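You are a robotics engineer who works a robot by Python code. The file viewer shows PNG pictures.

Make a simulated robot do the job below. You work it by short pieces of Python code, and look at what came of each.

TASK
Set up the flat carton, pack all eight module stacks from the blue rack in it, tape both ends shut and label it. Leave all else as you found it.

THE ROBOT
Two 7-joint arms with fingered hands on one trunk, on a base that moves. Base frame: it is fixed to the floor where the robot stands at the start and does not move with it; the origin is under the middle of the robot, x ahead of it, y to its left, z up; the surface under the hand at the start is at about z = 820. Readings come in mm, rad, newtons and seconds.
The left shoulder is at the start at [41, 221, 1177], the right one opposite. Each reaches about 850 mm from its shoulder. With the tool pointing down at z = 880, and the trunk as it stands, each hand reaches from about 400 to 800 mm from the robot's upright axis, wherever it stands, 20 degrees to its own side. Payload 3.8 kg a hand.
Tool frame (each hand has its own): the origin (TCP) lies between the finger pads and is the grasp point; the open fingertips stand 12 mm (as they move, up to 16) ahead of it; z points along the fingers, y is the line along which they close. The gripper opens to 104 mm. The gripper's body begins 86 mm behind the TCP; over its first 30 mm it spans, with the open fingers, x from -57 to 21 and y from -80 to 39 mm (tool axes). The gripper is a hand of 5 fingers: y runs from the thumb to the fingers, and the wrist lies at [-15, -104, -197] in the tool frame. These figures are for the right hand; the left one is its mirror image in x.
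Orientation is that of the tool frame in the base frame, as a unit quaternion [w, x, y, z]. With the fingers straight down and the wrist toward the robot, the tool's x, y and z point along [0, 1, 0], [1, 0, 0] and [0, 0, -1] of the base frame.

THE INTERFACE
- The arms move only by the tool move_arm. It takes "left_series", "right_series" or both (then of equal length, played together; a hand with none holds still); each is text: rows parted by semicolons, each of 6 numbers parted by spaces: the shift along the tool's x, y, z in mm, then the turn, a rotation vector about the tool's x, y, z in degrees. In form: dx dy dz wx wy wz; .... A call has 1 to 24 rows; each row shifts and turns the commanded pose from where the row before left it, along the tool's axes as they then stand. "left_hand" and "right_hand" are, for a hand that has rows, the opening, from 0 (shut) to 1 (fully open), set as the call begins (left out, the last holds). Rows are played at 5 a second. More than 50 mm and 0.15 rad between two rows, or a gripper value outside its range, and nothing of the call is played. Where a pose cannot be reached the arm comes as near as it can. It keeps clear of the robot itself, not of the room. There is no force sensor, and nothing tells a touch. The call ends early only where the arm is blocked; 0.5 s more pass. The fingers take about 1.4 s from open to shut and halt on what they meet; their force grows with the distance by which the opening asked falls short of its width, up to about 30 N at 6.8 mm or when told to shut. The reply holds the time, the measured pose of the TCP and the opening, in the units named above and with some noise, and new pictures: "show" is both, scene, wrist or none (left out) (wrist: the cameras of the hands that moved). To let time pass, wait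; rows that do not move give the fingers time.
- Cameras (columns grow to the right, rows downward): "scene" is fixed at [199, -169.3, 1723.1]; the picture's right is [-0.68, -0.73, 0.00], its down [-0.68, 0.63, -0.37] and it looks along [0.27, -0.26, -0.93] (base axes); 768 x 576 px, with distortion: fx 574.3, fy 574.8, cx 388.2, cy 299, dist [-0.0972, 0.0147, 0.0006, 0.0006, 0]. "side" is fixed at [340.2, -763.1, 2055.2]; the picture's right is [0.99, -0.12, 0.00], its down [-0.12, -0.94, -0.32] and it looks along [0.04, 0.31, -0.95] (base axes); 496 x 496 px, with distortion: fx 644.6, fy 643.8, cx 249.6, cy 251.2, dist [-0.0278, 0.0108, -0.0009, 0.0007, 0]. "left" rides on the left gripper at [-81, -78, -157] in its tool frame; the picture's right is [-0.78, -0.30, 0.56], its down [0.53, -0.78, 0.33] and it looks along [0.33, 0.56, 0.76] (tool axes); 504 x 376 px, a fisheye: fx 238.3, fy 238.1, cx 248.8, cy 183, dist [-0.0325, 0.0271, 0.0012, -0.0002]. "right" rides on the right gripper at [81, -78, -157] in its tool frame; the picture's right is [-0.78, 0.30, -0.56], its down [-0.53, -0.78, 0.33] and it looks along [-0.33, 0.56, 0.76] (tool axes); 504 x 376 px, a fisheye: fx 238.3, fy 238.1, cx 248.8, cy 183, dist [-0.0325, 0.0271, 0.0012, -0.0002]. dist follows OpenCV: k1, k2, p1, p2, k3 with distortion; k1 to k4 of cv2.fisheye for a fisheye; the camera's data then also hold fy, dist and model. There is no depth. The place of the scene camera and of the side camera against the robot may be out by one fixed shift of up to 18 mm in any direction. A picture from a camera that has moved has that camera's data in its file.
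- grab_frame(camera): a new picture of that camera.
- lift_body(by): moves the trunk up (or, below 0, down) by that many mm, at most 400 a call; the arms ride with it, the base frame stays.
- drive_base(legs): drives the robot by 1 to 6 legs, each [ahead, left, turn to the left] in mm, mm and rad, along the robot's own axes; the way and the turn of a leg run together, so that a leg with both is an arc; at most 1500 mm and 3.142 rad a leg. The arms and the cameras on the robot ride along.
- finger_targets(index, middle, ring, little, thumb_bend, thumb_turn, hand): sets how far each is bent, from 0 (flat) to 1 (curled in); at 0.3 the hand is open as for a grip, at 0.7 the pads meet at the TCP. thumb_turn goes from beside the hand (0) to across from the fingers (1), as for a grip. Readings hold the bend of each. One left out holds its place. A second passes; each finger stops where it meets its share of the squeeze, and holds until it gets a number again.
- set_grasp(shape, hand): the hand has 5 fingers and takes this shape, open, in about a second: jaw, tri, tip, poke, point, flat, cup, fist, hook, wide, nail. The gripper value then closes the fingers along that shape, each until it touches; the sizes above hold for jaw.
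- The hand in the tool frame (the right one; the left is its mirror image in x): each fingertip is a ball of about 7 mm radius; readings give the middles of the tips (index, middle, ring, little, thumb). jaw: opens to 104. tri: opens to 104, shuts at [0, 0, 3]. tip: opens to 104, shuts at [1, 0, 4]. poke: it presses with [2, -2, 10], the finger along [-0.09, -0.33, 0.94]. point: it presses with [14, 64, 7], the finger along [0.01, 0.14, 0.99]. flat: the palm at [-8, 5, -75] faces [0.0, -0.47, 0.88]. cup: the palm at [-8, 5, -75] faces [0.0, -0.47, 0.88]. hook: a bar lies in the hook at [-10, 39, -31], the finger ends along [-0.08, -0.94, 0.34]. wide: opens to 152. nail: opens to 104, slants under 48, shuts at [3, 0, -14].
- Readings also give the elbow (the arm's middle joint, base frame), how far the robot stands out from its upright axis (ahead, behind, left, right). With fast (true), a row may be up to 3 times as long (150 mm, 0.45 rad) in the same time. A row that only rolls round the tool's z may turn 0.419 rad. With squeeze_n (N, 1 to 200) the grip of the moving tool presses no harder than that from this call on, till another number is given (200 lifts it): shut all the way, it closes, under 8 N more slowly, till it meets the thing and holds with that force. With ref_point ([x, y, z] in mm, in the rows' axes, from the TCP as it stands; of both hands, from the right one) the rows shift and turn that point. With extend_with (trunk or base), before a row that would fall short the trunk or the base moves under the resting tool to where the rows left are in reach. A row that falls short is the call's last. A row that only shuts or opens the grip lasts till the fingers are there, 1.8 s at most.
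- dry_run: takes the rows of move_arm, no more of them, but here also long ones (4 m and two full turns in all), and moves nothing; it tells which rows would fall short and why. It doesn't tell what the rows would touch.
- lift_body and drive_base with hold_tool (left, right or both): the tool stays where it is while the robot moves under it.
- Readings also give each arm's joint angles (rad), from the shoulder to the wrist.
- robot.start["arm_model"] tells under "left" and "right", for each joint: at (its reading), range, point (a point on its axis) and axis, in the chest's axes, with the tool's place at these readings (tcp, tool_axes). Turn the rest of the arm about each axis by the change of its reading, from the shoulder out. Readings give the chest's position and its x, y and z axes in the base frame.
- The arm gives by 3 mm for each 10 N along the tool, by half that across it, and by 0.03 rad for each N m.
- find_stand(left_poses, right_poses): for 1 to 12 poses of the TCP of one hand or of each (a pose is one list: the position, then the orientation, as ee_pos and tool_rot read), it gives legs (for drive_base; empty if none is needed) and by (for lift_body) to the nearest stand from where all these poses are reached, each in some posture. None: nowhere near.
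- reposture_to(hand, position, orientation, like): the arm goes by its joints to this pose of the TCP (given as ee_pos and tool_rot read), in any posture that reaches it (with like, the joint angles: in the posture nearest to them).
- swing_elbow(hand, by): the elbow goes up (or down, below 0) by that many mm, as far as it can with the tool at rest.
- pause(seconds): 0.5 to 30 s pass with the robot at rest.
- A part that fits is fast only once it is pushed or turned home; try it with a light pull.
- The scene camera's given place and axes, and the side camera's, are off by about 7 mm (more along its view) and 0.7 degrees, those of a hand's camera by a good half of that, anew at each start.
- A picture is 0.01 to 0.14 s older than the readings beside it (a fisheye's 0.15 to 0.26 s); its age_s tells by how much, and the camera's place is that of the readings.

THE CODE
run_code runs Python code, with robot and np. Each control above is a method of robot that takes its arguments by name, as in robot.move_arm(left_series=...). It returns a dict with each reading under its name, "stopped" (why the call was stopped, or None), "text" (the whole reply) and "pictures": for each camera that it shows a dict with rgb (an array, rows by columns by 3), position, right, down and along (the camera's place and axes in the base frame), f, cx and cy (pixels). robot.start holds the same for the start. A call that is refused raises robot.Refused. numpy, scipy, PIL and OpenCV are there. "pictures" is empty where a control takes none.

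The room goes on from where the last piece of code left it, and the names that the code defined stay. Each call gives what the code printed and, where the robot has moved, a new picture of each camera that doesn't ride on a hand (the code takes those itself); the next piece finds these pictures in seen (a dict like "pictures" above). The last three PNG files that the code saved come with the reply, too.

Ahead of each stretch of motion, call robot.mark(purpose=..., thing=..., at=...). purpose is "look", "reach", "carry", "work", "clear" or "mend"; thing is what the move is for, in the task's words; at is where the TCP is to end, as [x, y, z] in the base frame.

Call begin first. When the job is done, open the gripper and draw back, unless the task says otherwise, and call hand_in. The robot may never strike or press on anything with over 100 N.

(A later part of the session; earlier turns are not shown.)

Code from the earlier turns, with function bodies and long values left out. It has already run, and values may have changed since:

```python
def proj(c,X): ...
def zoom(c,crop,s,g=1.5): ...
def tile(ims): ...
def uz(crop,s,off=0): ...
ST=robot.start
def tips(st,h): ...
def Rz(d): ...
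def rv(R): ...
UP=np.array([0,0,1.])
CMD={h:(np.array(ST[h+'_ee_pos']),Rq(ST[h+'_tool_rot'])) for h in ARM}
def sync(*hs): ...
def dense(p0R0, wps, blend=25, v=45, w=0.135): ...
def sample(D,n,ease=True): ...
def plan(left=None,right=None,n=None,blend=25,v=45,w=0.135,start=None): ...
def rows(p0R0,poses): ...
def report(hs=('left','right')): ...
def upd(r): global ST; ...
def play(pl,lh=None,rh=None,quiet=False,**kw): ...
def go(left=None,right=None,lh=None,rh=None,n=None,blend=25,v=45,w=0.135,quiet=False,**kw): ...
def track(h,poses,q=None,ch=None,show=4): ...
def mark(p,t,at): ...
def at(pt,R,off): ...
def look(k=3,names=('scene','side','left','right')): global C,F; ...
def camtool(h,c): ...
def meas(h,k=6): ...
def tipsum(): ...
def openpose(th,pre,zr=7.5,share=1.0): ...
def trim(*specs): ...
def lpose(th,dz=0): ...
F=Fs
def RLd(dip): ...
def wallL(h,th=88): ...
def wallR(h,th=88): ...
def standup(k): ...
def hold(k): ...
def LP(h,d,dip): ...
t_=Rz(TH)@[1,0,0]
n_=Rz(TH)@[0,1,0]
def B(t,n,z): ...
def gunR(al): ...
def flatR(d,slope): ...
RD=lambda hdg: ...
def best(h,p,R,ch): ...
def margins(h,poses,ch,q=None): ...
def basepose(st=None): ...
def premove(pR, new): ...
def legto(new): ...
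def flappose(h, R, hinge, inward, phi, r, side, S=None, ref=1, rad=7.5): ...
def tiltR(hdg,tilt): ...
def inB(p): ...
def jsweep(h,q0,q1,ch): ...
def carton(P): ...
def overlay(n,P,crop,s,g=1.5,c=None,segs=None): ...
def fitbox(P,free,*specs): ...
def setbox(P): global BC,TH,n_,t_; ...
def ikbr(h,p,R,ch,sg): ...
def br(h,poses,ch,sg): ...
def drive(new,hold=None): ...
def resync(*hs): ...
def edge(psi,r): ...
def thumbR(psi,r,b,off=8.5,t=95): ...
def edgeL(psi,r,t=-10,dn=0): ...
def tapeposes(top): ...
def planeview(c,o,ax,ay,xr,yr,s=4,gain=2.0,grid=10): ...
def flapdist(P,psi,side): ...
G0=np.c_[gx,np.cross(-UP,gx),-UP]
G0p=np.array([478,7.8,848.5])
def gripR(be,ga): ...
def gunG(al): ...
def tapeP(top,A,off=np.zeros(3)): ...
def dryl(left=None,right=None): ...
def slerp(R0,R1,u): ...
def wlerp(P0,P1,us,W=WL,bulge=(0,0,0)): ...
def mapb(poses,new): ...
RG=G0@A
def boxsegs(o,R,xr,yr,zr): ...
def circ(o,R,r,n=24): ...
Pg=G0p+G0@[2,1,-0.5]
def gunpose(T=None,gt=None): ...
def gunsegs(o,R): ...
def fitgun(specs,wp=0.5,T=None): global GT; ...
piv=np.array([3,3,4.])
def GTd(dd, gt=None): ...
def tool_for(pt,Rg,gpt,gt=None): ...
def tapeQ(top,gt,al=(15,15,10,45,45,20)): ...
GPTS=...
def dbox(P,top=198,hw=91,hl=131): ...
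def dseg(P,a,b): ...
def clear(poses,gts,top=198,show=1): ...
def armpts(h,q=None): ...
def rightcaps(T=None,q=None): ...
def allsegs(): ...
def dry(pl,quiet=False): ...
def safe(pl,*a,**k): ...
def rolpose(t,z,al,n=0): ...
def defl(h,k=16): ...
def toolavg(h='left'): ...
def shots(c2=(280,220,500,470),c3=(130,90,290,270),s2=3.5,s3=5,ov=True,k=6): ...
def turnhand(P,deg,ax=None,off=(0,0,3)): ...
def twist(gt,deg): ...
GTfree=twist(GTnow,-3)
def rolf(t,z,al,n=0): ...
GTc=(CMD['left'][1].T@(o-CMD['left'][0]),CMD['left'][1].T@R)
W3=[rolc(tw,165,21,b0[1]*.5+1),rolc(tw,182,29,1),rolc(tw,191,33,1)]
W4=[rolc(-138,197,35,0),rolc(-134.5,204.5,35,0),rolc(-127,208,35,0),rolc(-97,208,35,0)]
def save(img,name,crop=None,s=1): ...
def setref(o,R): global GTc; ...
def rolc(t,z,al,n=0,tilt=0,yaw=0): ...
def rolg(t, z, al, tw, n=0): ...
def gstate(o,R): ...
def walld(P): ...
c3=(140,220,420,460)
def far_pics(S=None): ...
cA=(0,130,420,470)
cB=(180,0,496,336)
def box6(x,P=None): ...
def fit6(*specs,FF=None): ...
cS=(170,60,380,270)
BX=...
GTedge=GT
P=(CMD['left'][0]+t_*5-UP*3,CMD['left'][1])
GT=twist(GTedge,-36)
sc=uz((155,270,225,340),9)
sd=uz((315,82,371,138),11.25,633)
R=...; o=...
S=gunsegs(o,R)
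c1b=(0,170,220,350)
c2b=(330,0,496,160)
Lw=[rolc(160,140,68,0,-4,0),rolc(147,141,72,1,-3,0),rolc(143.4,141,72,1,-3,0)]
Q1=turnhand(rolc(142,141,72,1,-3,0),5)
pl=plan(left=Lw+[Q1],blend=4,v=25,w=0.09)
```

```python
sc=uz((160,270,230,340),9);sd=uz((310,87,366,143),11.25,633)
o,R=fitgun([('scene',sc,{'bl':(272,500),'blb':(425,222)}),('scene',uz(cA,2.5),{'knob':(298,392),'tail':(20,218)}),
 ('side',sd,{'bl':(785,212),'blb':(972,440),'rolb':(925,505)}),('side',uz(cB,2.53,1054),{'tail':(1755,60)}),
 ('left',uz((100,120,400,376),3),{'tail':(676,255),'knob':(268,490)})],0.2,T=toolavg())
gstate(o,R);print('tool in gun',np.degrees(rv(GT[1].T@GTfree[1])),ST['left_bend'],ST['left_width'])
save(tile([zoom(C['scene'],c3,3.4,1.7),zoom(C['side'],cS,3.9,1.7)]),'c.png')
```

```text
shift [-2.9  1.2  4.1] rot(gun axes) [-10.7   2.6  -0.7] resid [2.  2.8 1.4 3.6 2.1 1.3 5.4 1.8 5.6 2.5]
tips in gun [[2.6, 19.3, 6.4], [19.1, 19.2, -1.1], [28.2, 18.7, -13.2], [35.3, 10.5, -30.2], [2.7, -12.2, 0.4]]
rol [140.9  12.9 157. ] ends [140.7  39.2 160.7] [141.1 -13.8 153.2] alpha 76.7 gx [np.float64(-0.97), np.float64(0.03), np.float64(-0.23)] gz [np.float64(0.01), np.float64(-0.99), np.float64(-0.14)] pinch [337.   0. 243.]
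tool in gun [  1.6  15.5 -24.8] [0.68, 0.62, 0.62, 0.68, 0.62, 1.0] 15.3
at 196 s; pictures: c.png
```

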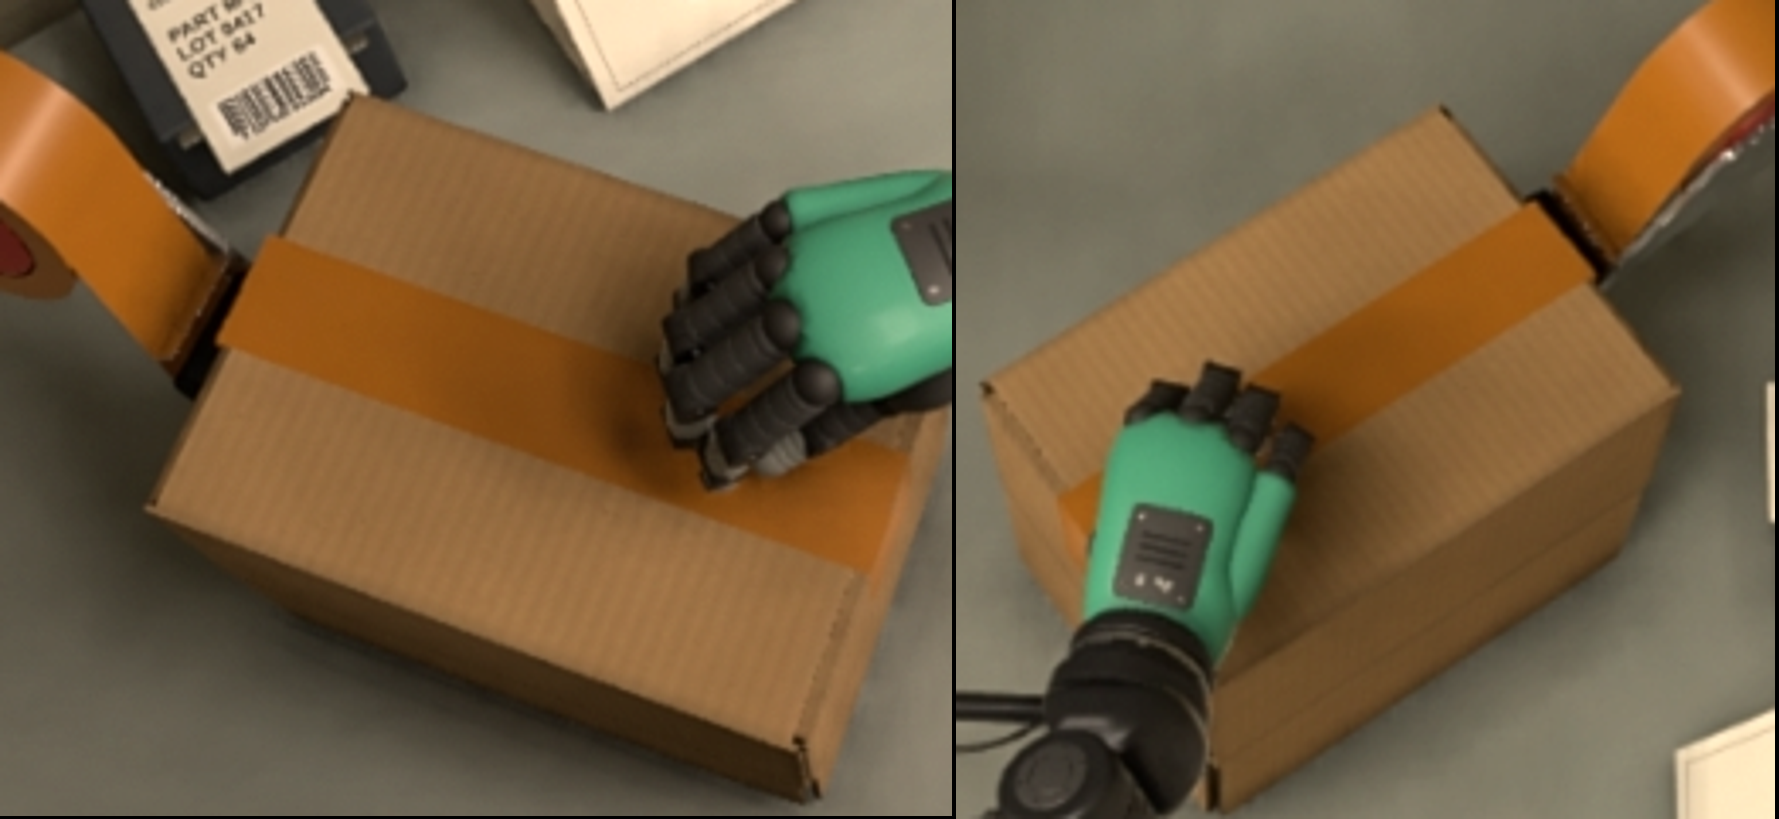

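```python
setref(o,R)
Lw=[rolc(139.5,148,70,10,6,0),rolc(138.5,138,62,6,4,0)]
safe(plan(left=Lw,blend=10,v=15,w=0.06))
look(6)
defl('left');defl('right')
far_pics()
save(tile([zoom(C['scene'],(160,270,230,340),9,2),zoom(C['side'],(310,87,366,143),11.25,2),planeview(F['left'],B(126,0,194),-n_,-UP,(-70,40),(-20,90),5.7,4.0)]),'d.png')
```

```text
left tcp [ 724.9  -93.  1082.9] err [ 1.2  4.2 -0.4] rot [ 0.6 -0.7 -0. ] w 14.2 q [0.93, 1.35, -0.52, 1.28, 2.0, -1.34, 1.97]
left give mm(t,n,z) [ 3.   2.9 -1.4] deg about(t,n,z) [ 0.3 -0.9 -0. ]
right give mm(t,n,z) [-1.2 -0.2  4.9] deg about(t,n,z) [ 0.  -0.   0.1]
at 198 s; pictures: scene, side, a.png, c.png, d.png
```

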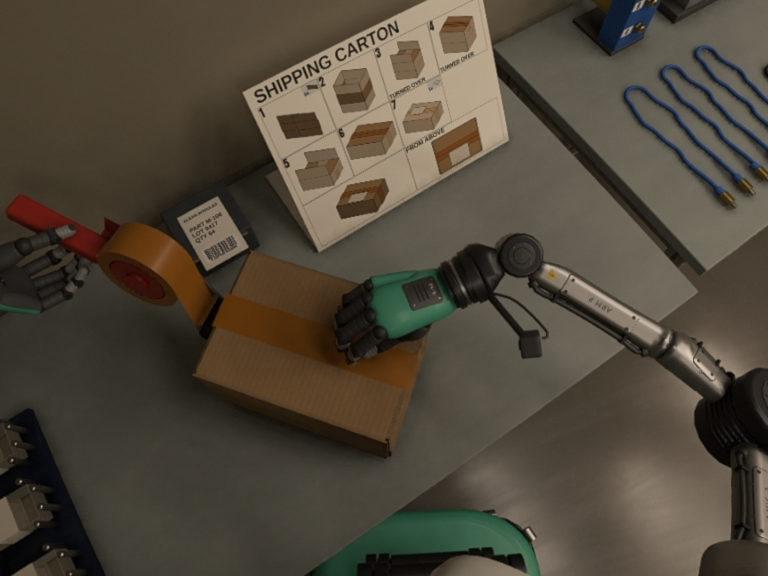

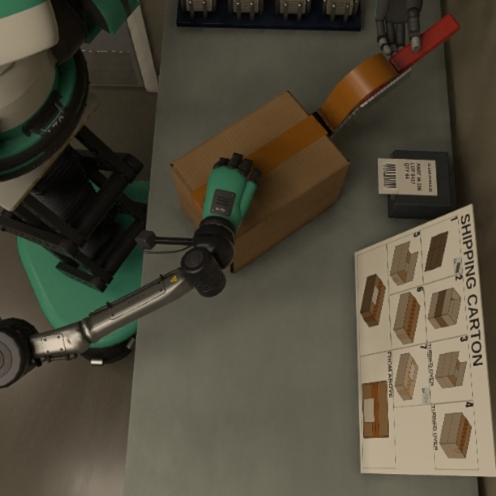

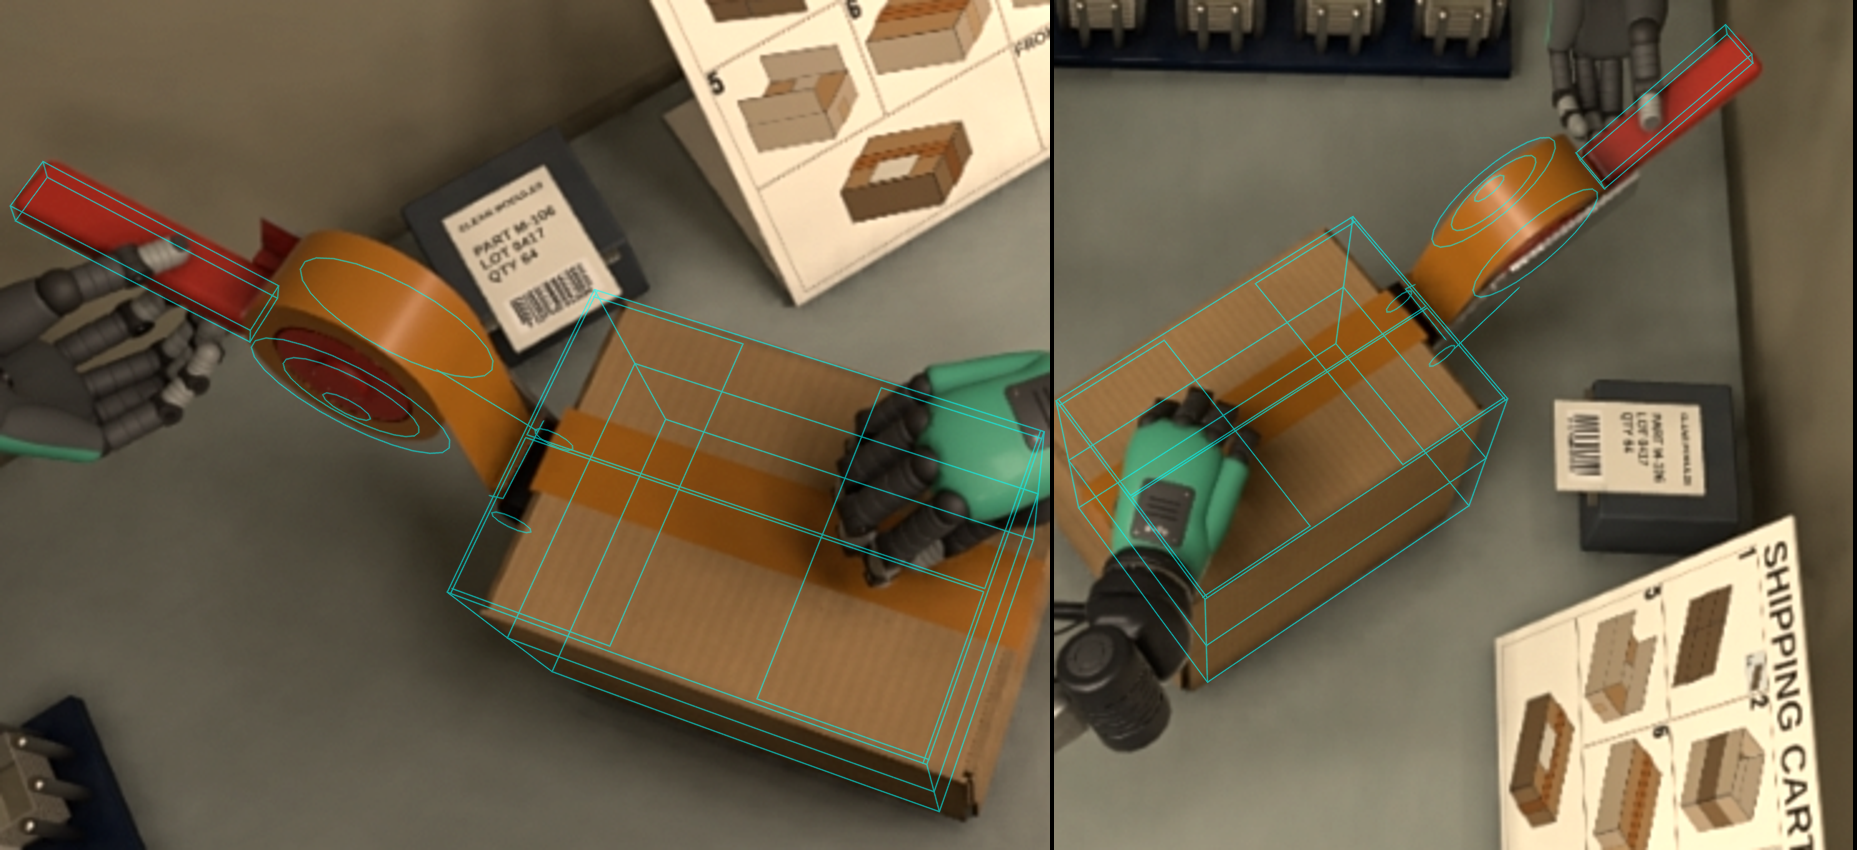

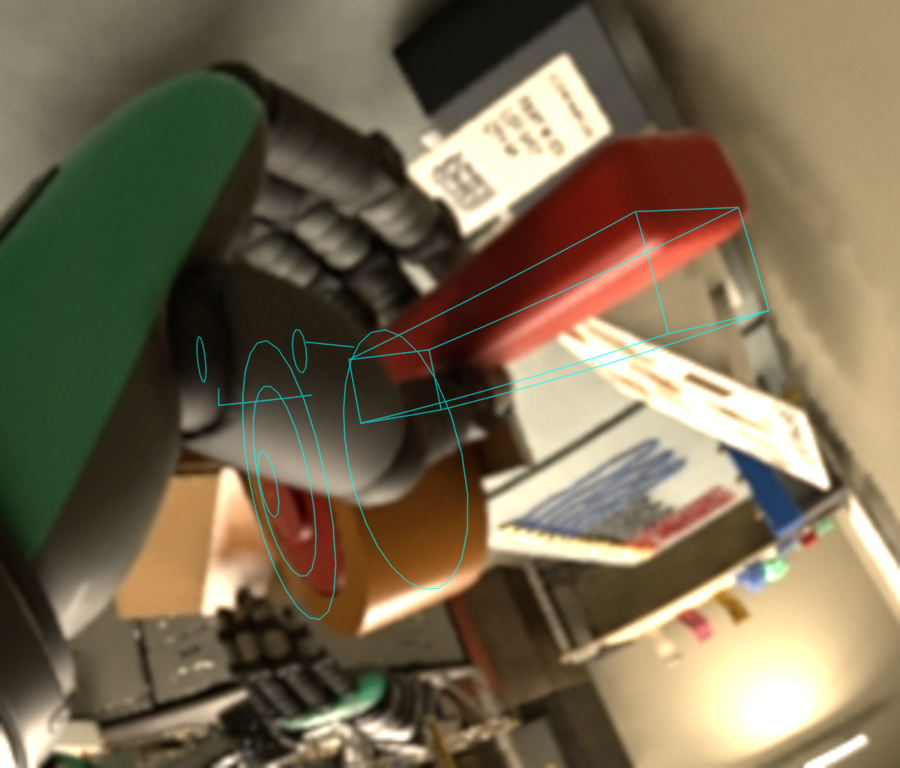

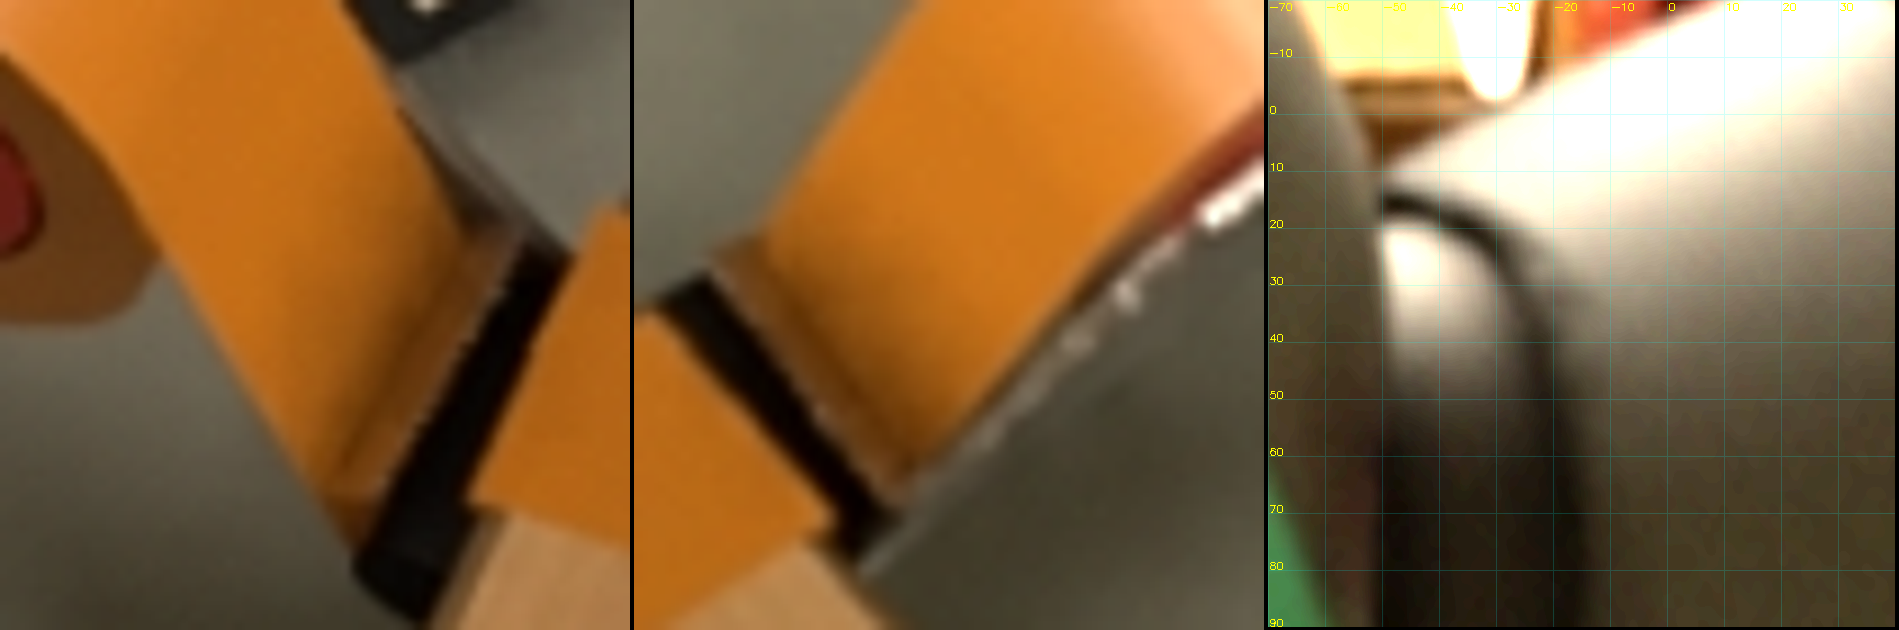

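```python
sc=uz((160,270,230,340),9);sd=uz((310,87,366,143),11.25,633)
GT=twist(GT,8)
o,R=fitgun([('scene',sc,{'bl':(380,498),'blb':(528,234),'rol':(400,585)}),('scene',uz(cA,2.5),{'knob':(335,388),'tail':(35,182)}),
 ('side',sd,{'bl':(712,262),'blb':(895,502),'rolb':(870,540)}),('side',uz(cB,2.53,1054),{'tail':(1745,52)}),
 ('left',uz((100,120,400,376),3),{'tail':(682,182),'knob':(292,520)})],0.2,T=toolavg())
gstate(o,R);print('tool in gun',np.degrees(rv(GT[1].T@GTfree[1])),ST['left_bend'],ST['left_width'])
c3=(160,230,440,470);cS=(160,70,370,280)
save(tile([zoom(C['scene'],c3,3.4,1.7),zoom(C['side'],cS,3.9,1.7)]),'c.png')
```

```text
shift [-2.3  1.5  3.5] rot(gun axes) [-5.7  1.1  1. ] resid [1.6 3.3 3.7 2.  5.  1.2 2.2 6.3 1.6 5.9 1.2]
tips in gun [[4.0, 19.4, 7.4], [20.7, 20.2, -1.8], [31.0, 17.8, -14.1], [37.9, 15.6, -30.7], [1.6, -11.5, -0.5]]
rol [127.7  11.1 159.2] ends [127.2  37.2 163.8] [128.1 -15.5 154.5] alpha 69.4 gx [np.float64(-0.94), np.float64(0.04), np.float64(-0.35)] gz [np.float64(0.02), np.float64(-0.98), np.float64(-0.17)] pinch [311.  -7. 269.]
tool in gun [  6.5  15.2 -17. ] [0.64, 0.63, 0.65, 0.68, 0.63, 1.0] 14.2
at 198 s; pictures: c.png
```

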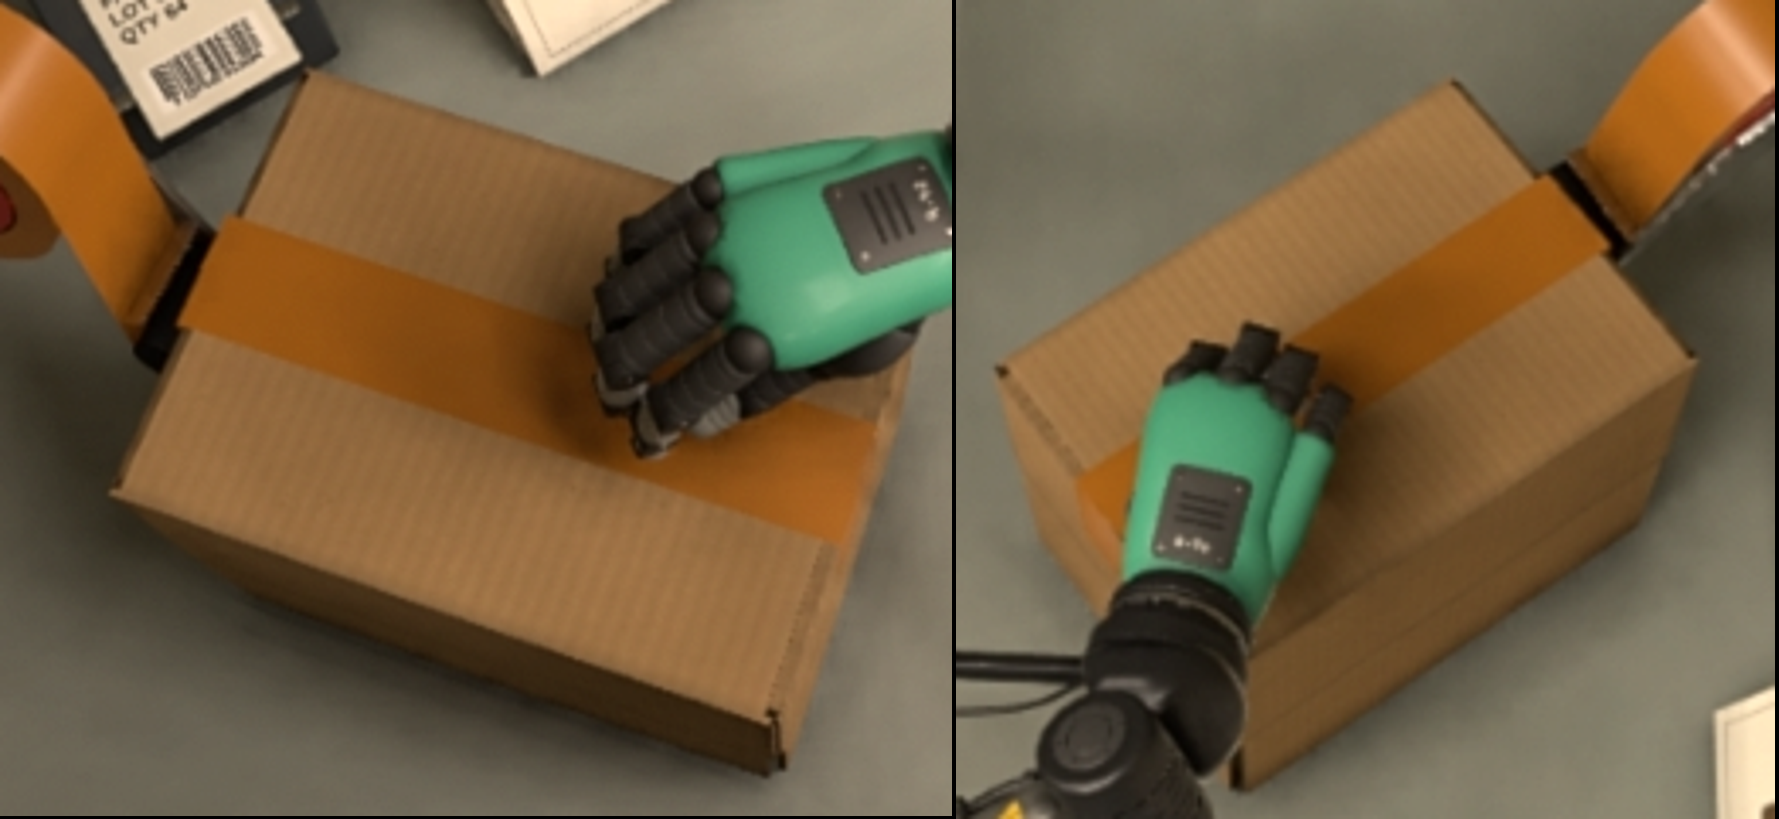

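```python
sp=[('scene',uz(c3,3.4),{'wfr':(305,68),'wfl':(112,492),'wnl':(772,718),'gnl':(776,773)}),
 ('side',uz(cS,3.9,956),{'wfl':(1455,77),'wfr':(1700,358),'wnl':(995,371),'gnr':(1240,792),'gfr':(1638,526)})]
x6=fit6(*sp)
X6,E6=box6(x6);piv6=(X6['gnl']+X6['gnr'])/2;tt=Rz(x6[3])@[1,0,0];cc=piv6+tt*BX['L']/2
BX={**BX,'x':cc[0],'y':cc[1],'h':x6[3],'sk':0};setbox(BX);print(BX);gstate(o,R)
print('far edge now',inB((X6['wfl']+X6['wfr'])/2),'thumb',inB(tips(ST,'right')[4]))
```

```text
x y z h pitch roll [ 432.5 -242.3    1.2   28.4   -0.1   -0.2] resid [0.9 1.5 0.6 2.2 0.7 1.6 1.6 4.1 3.3]
{'wnl': 192.8, 'gnl': 0.7, 'wnr': 193.5, 'gnr': 1.4, 'wfl': 193.2, 'gfl': 1.1, 'wfr': 194.0, 'gfr': 1.8}
{'x': np.float64(432.50311048340194), 'y': np.float64(-242.34270349255587), 'h': np.float64(28.3760477201565), 'sk': 0, 'zb': np.float64(92.12717949487177), 'n': 90, 'f': 90, 'l': 90, 'r': 90, 'W': np.float64(183.6706220685613), 'L': np.float64(262.8396326314197)}
rol [148.2   9.5 159.2] ends [148.   35.6 163.8] [148.5 -17.1 154.5] alpha 69.4 gx [np.float64(-0.93), np.float64(0.05), np.float64(-0.35)] gz [np.float64(0.01), np.float64(-0.98), np.float64(-0.17)] pinch [331. -10. 269.]
far edge now [131.1   0.8 193.6] thumb [-74.3  -3.1 201. ]
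at 198 s; pictures: none, as the robot has not moved
```

```python
setref(o,R)
Lw=[rolc(148.7,159,61,8,7,0),rolc(148.7,159,53,6,4,0)]
safe(plan(left=Lw,blend=10,v=22,w=0.07))
look(8)
defl('left');defl('right')
cA=(0,130,440,480);cB=(160,0,496,336)
def far_pics(S=None):
    S=S or gunsegs(*gunpose(toolavg()));X,E=carton(BX);S2=S+[(X[a],X[b]) for a,b in E]
    save(tile([overlay('scene',None,cA,2.4,1.6,segs=S2),overlay('side',None,cB,2.5,1.6,segs=S2)]),'a.png')
    save(overlay('left',None,(100,120,400,376),3,2,segs=S),'c.png')
    save(tile([zoom(C['scene'],(170,275,240,345),9,2),zoom(C['side'],(302,92,358,148),11.25,2),planeview(F['left'],B(131.4,0,194),-n_,-UP,(-70,40),(-20,90),5.7,4.0)]),'d.png')
far_pics()
```

```text
left tcp [ 689.1 -110.1 1130.8] err [-1.6  1.9  1.1] rot [ 0.3 -0.1 -0.1] w 14.7 q [0.83, 1.57, -0.5, 1.59, 2.03, -1.1, 1.94]
left give mm(t,n,z) [ 0.   1.4 -2.2] deg about(t,n,z) [ 0.5 -0.3 -0.3]
right give mm(t,n,z) [-0.7 -0.7  3.5] deg about(t,n,z) [-0.  -0.   0.1]
at 199 s; pictures: scene, side, a.png, c.png, d.png
```

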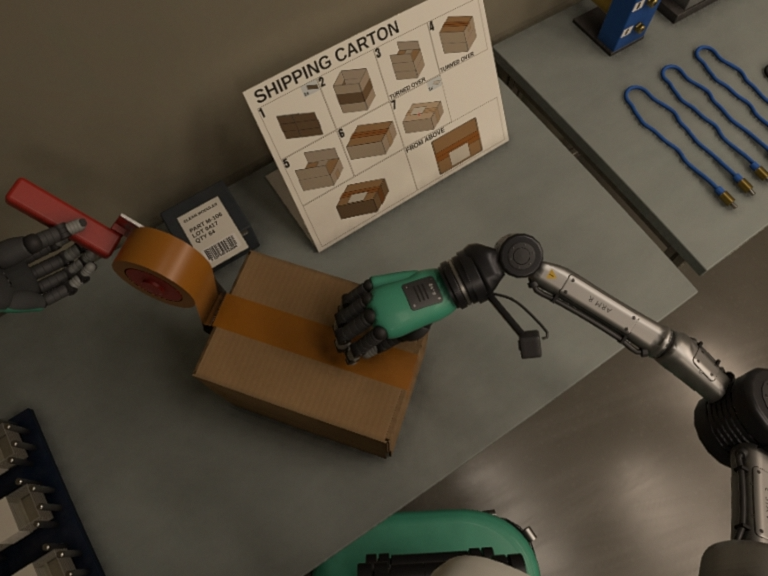

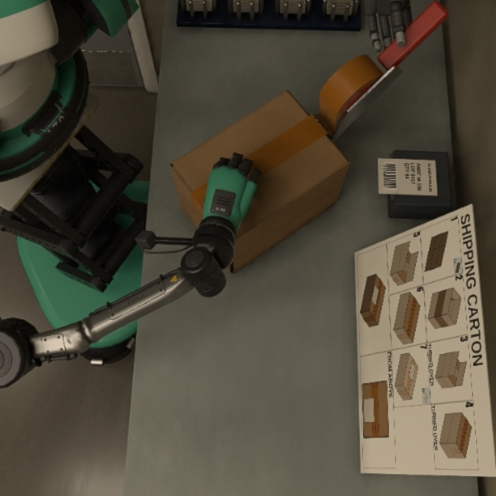

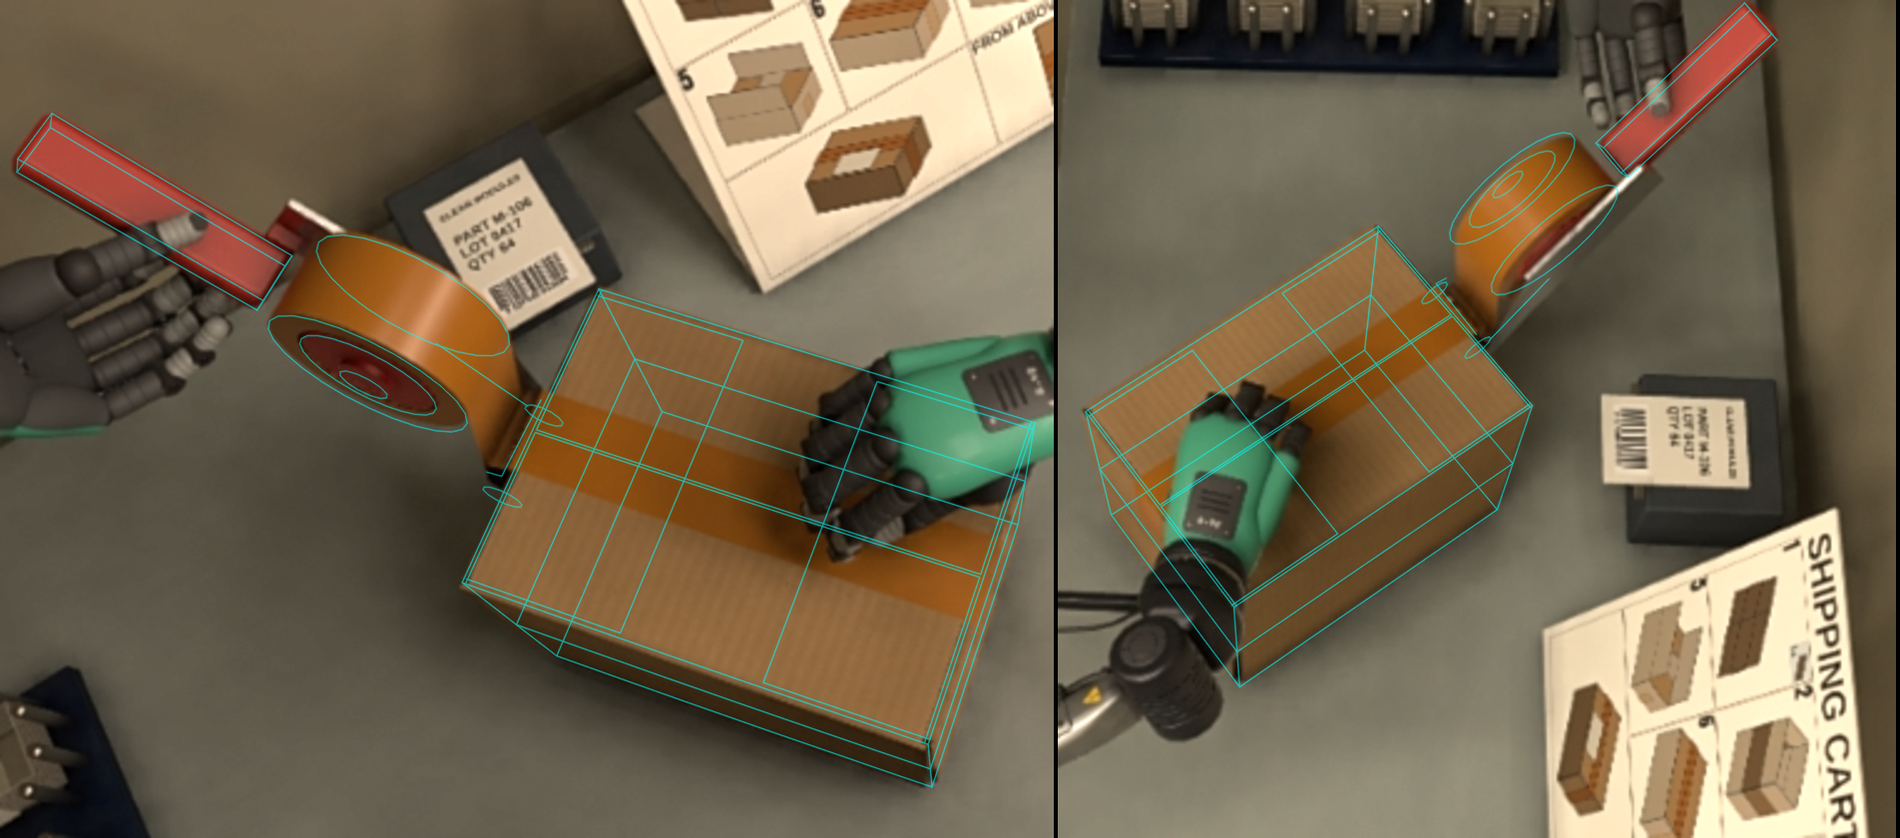

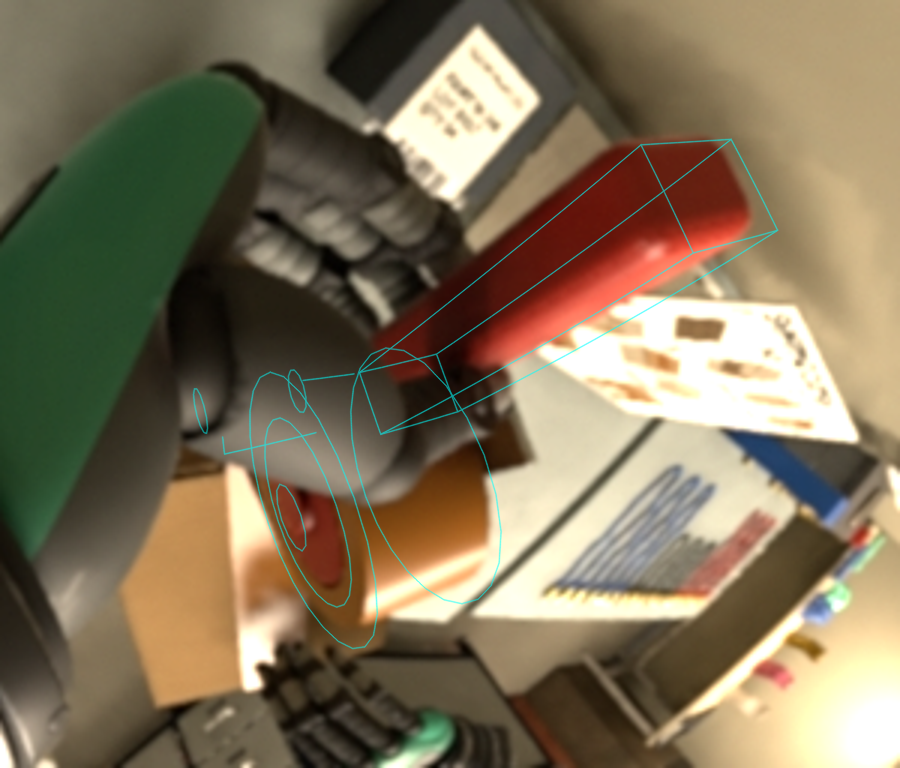

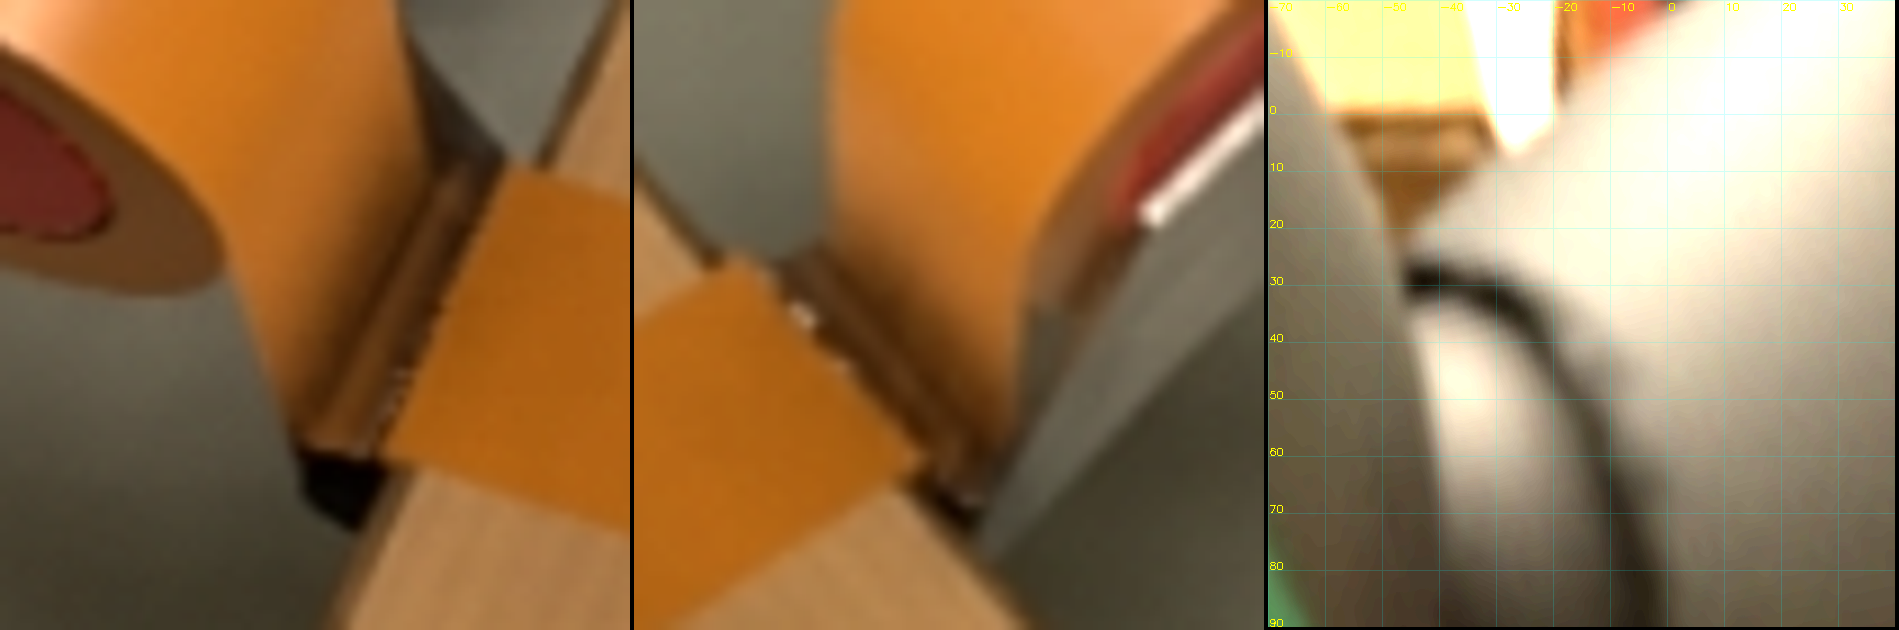

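```python
def camat(P,h='left'):
    T=toolavg(h);c=dict(F[h]);M=P[1]@T[1].T
    c['position']=P[0]+M@(c['position']-T[0])
    for k in('right','down','along'): c[k]=M@c[k]
    return c
for t,z,al,n in[(175,150,40,0),(190,150,35,0),(200,140,30,0),(210,130,25,10),(200,150,30,30),(220,140,30,40)]:
    P=rolc(t,z,al,n,4,0);c=camat(P)
    print((t,z,al,n),((proj(c,np.array([B(131,24,194),B(131,24,148),B(131,24,128),B(131,0,128)]))-[100,120])*3).round().tolist())
print(W3,W4,piv,G0p,G0.round(3).tolist(),Pg)
print(np.degrees(rv(G0.T@RG)), 'GT now',GT[0],np.round(GT[1],2).tolist(),'GTfree',GTfree[0],np.round(GTfree[1],2).tolist())
```

```text
(175, 150, 40, 0) [[230.0, 513.0], [207.0, 464.0], [199.0, 445.0], [239.0, 438.0]]
(190, 150, 35, 0) [[236.0, 535.0], [213.0, 491.0], [205.0, 474.0], [245.0, 466.0]]
(200, 140, 30, 0) [[248.0, 561.0], [224.0, 519.0], [215.0, 503.0], [256.0, 495.0]]
(210, 130, 25, 10) [[281.0, 580.0], [254.0, 542.0], [244.0, 528.0], [285.0, 518.0]]
(200, 150, 30, 30) [[299.0, 537.0], [271.0, 500.0], [261.0, 485.0], [299.0, 476.0]]
(220, 140, 30, 40) [[330.0, 573.0], [299.0, 533.0], [287.0, 518.0], [325.0, 508.0]]
[(array([ 392.2, -257.4, 1193.1]), array([[ 0.2,  0.9,  0.5],
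       [ 0.4,  0.3, -0.8],
       [-0.9,  0.4, -0.3]])), (array([ 416.7, -242.3, 1202.1]), array([[ 0.1,  0.9,  0.4],
       [ 0.4,  0.4, -0.9],
       [-0.9,  0.2, -0.3]])), (array([ 429.2, -236.8, 1205.7]), array([[ 0. ,  0.9,  0.4],
       [ 0.3,  0.4, -0.9],
       [-0.9,  0.2, -0.3]]))] [(array([ 435.8, -234.9, 1208.6]), array([[-0. ,  0.9,  0.4],
       [ 0.3,  0.4, -0.9],
       [-0.9,  0.1, -0.3]])), (array([ 439. , -233.5, 1216.1]), array([[-0. ,  0.9,  0.4],
       [ 0.3,  0.4, -0.9],
       [-0.9,  0.1, -0.3]])), (array([ 445.9, -230.5, 1219.6]), array([[-0. ,  0.9,  0.4],
       [ 0.3,  0.4, -0.9],
       [-0.9,  0.1, -0.3]])), (array([ 473.4, -218.4, 1219.6]), array([[-0. ,  0.9,  0.4],
       [ 0.3,  0.4, -0.9],
       [-0.9,  0.1, -0.3]]))] [3. 3. 4.] [478.    7.8 848.5] [[0.995, -0.105, -0.0], [-0.105, -0.995, -0.0], [0.0, 0.0, -1.0]] [479.9   6.6 849. ]
[ -1.6 -11.9  14.9] GT now [-4.7 -6.6 -0.5] [[0.86, -0.09, -0.5], [0.18, 0.97, 0.14], [0.47, -0.21, 0.86]] GTfree [-1.9  1.8 -0.9] [[0.96, 0.14, -0.25], [-0.14, 0.99, 0.03], [0.26, 0.01, 0.97]]
at 199 s; pictures: none, as the robot has not moved
```

```python
Lw=[rolc(149,157,43,5,4,0),rolc(200,140,30,0,4,0)]
mark('clear','tape gun off the carton',Lw[-1][0])
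safe(plan(left=Lw,blend=6,v=30,w=0.1))
go(left=[CMD['left']],quiet=True)
look(8)
far_pics()
save(planeview(F['left'],B(131.4,0,194),-n_,-UP,(-110,40),(-20,110),7,4.0),'e.png')
```

```text
left tcp [ 678.9 -127.6 1155.8] err [0.5 1.2 2.3] rot [ 0.   0.2 -0.1] w 14.9 q [0.86, 1.6, -0.43, 1.79, 1.68, -1.05, 2.0]
at 202 s; pictures: scene, side, c.png, d.png, e.png
```

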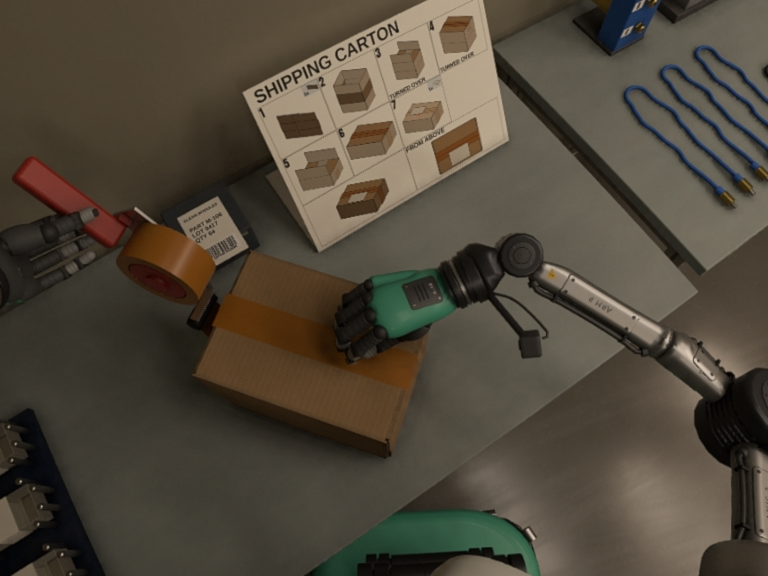

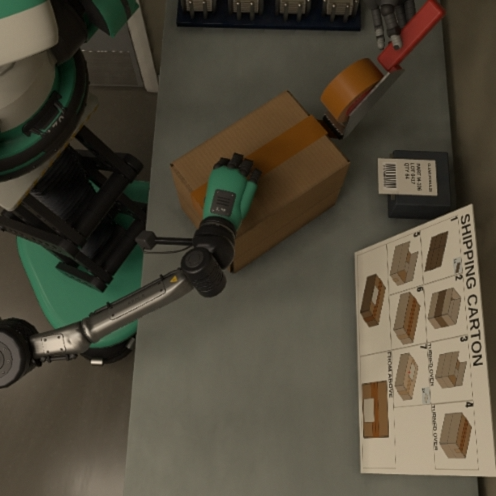

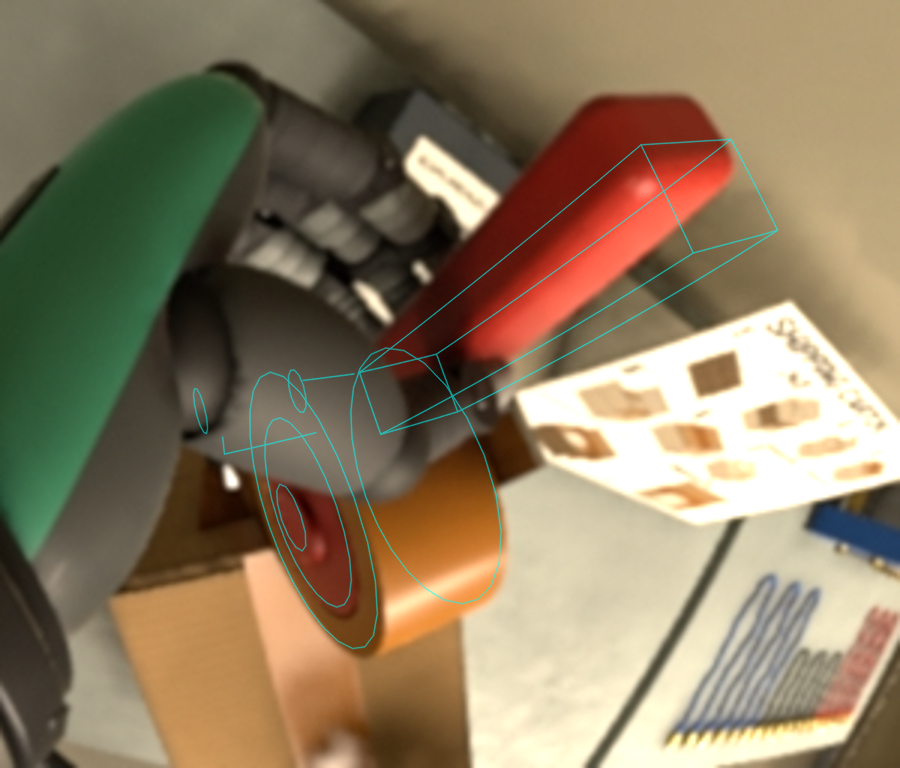

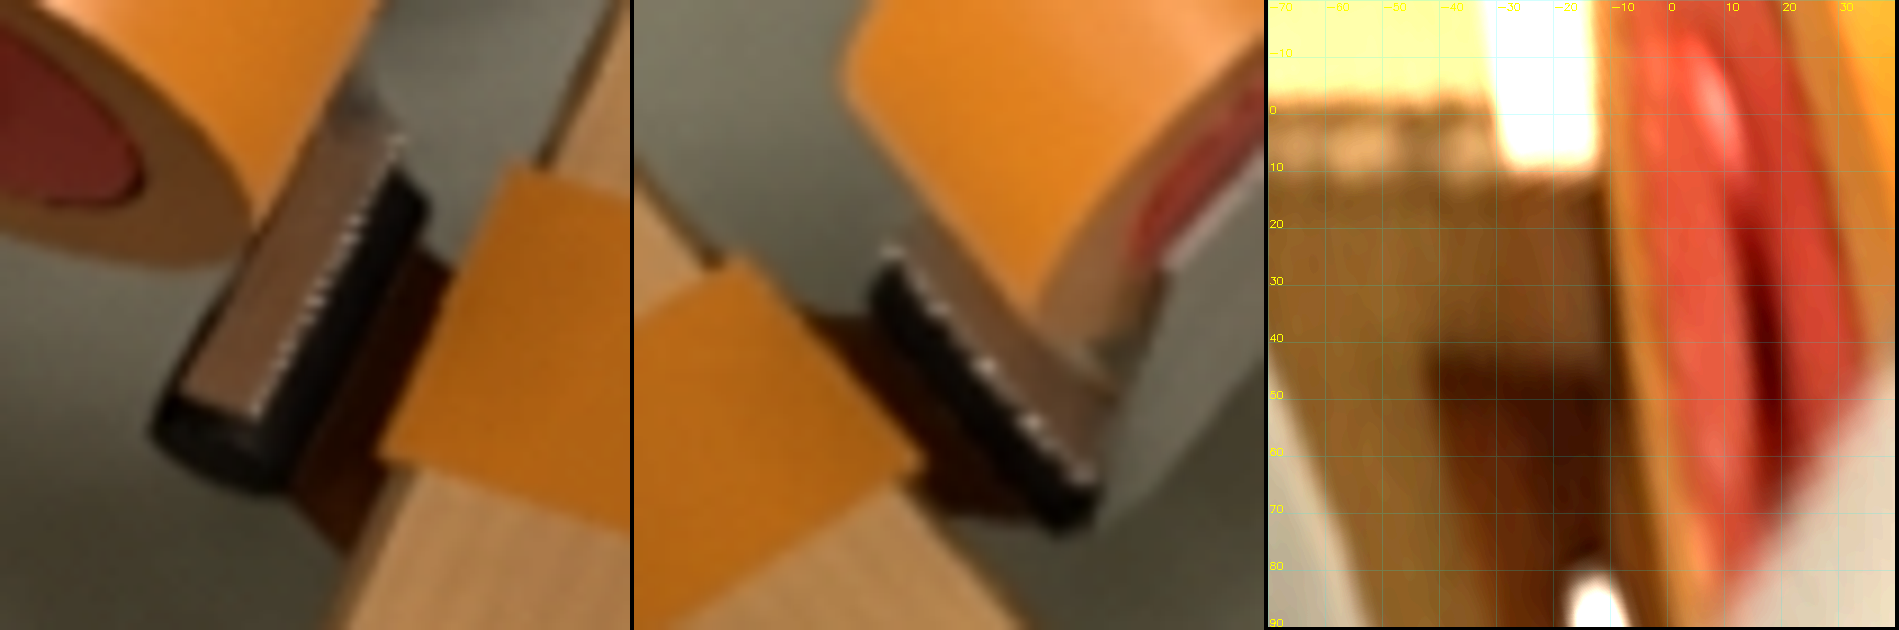

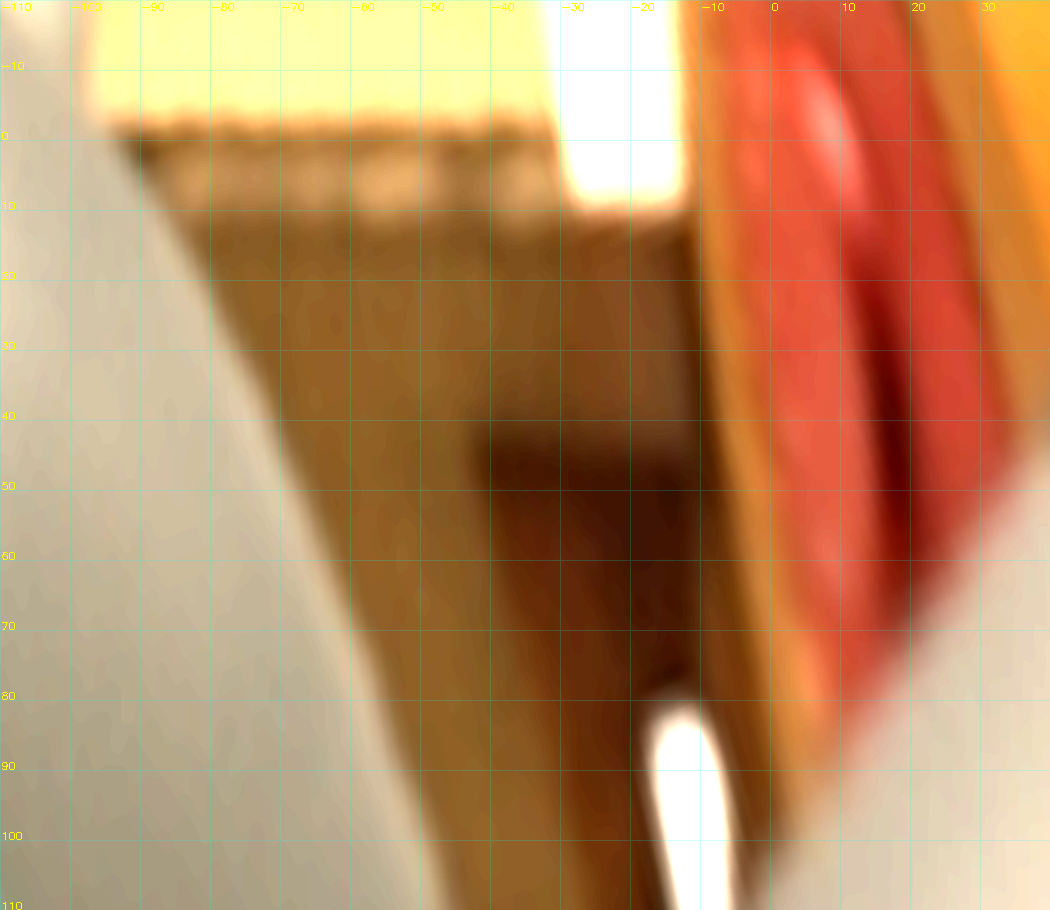

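```python
Lw=[rolc(168,137,52,2,4,0),rolc(150,135,66,1,3,0)]
Q1=turnhand(rolc(146.5,135,68,1,3,0),10)
mark('work','tape on the far end wall',Q1[0])
safe(plan(left=Lw+[Q1],blend=8,v=30,w=0.1))
look(6)
defl('left');defl('right')
far_pics()
```

```text
left tcp [ 721.5  -94.6 1064.4] err [2.5 2.3 0.2] rot [ 0.5 -0.7  0.1] w 15.1 q [0.75, 1.38, -0.49, 1.25, 2.28, -1.24, 1.84]
left give mm(t,n,z) [ 2.   1.2 -3.2] deg about(t,n,z) [ 0.2 -0.8  0.1]
right give mm(t,n,z) [-0.3 -1.1  4.7] deg about(t,n,z) [-0.1 -0.1 -0. ]
at 204 s; pictures: scene, side, a.png, c.png, d.png
```

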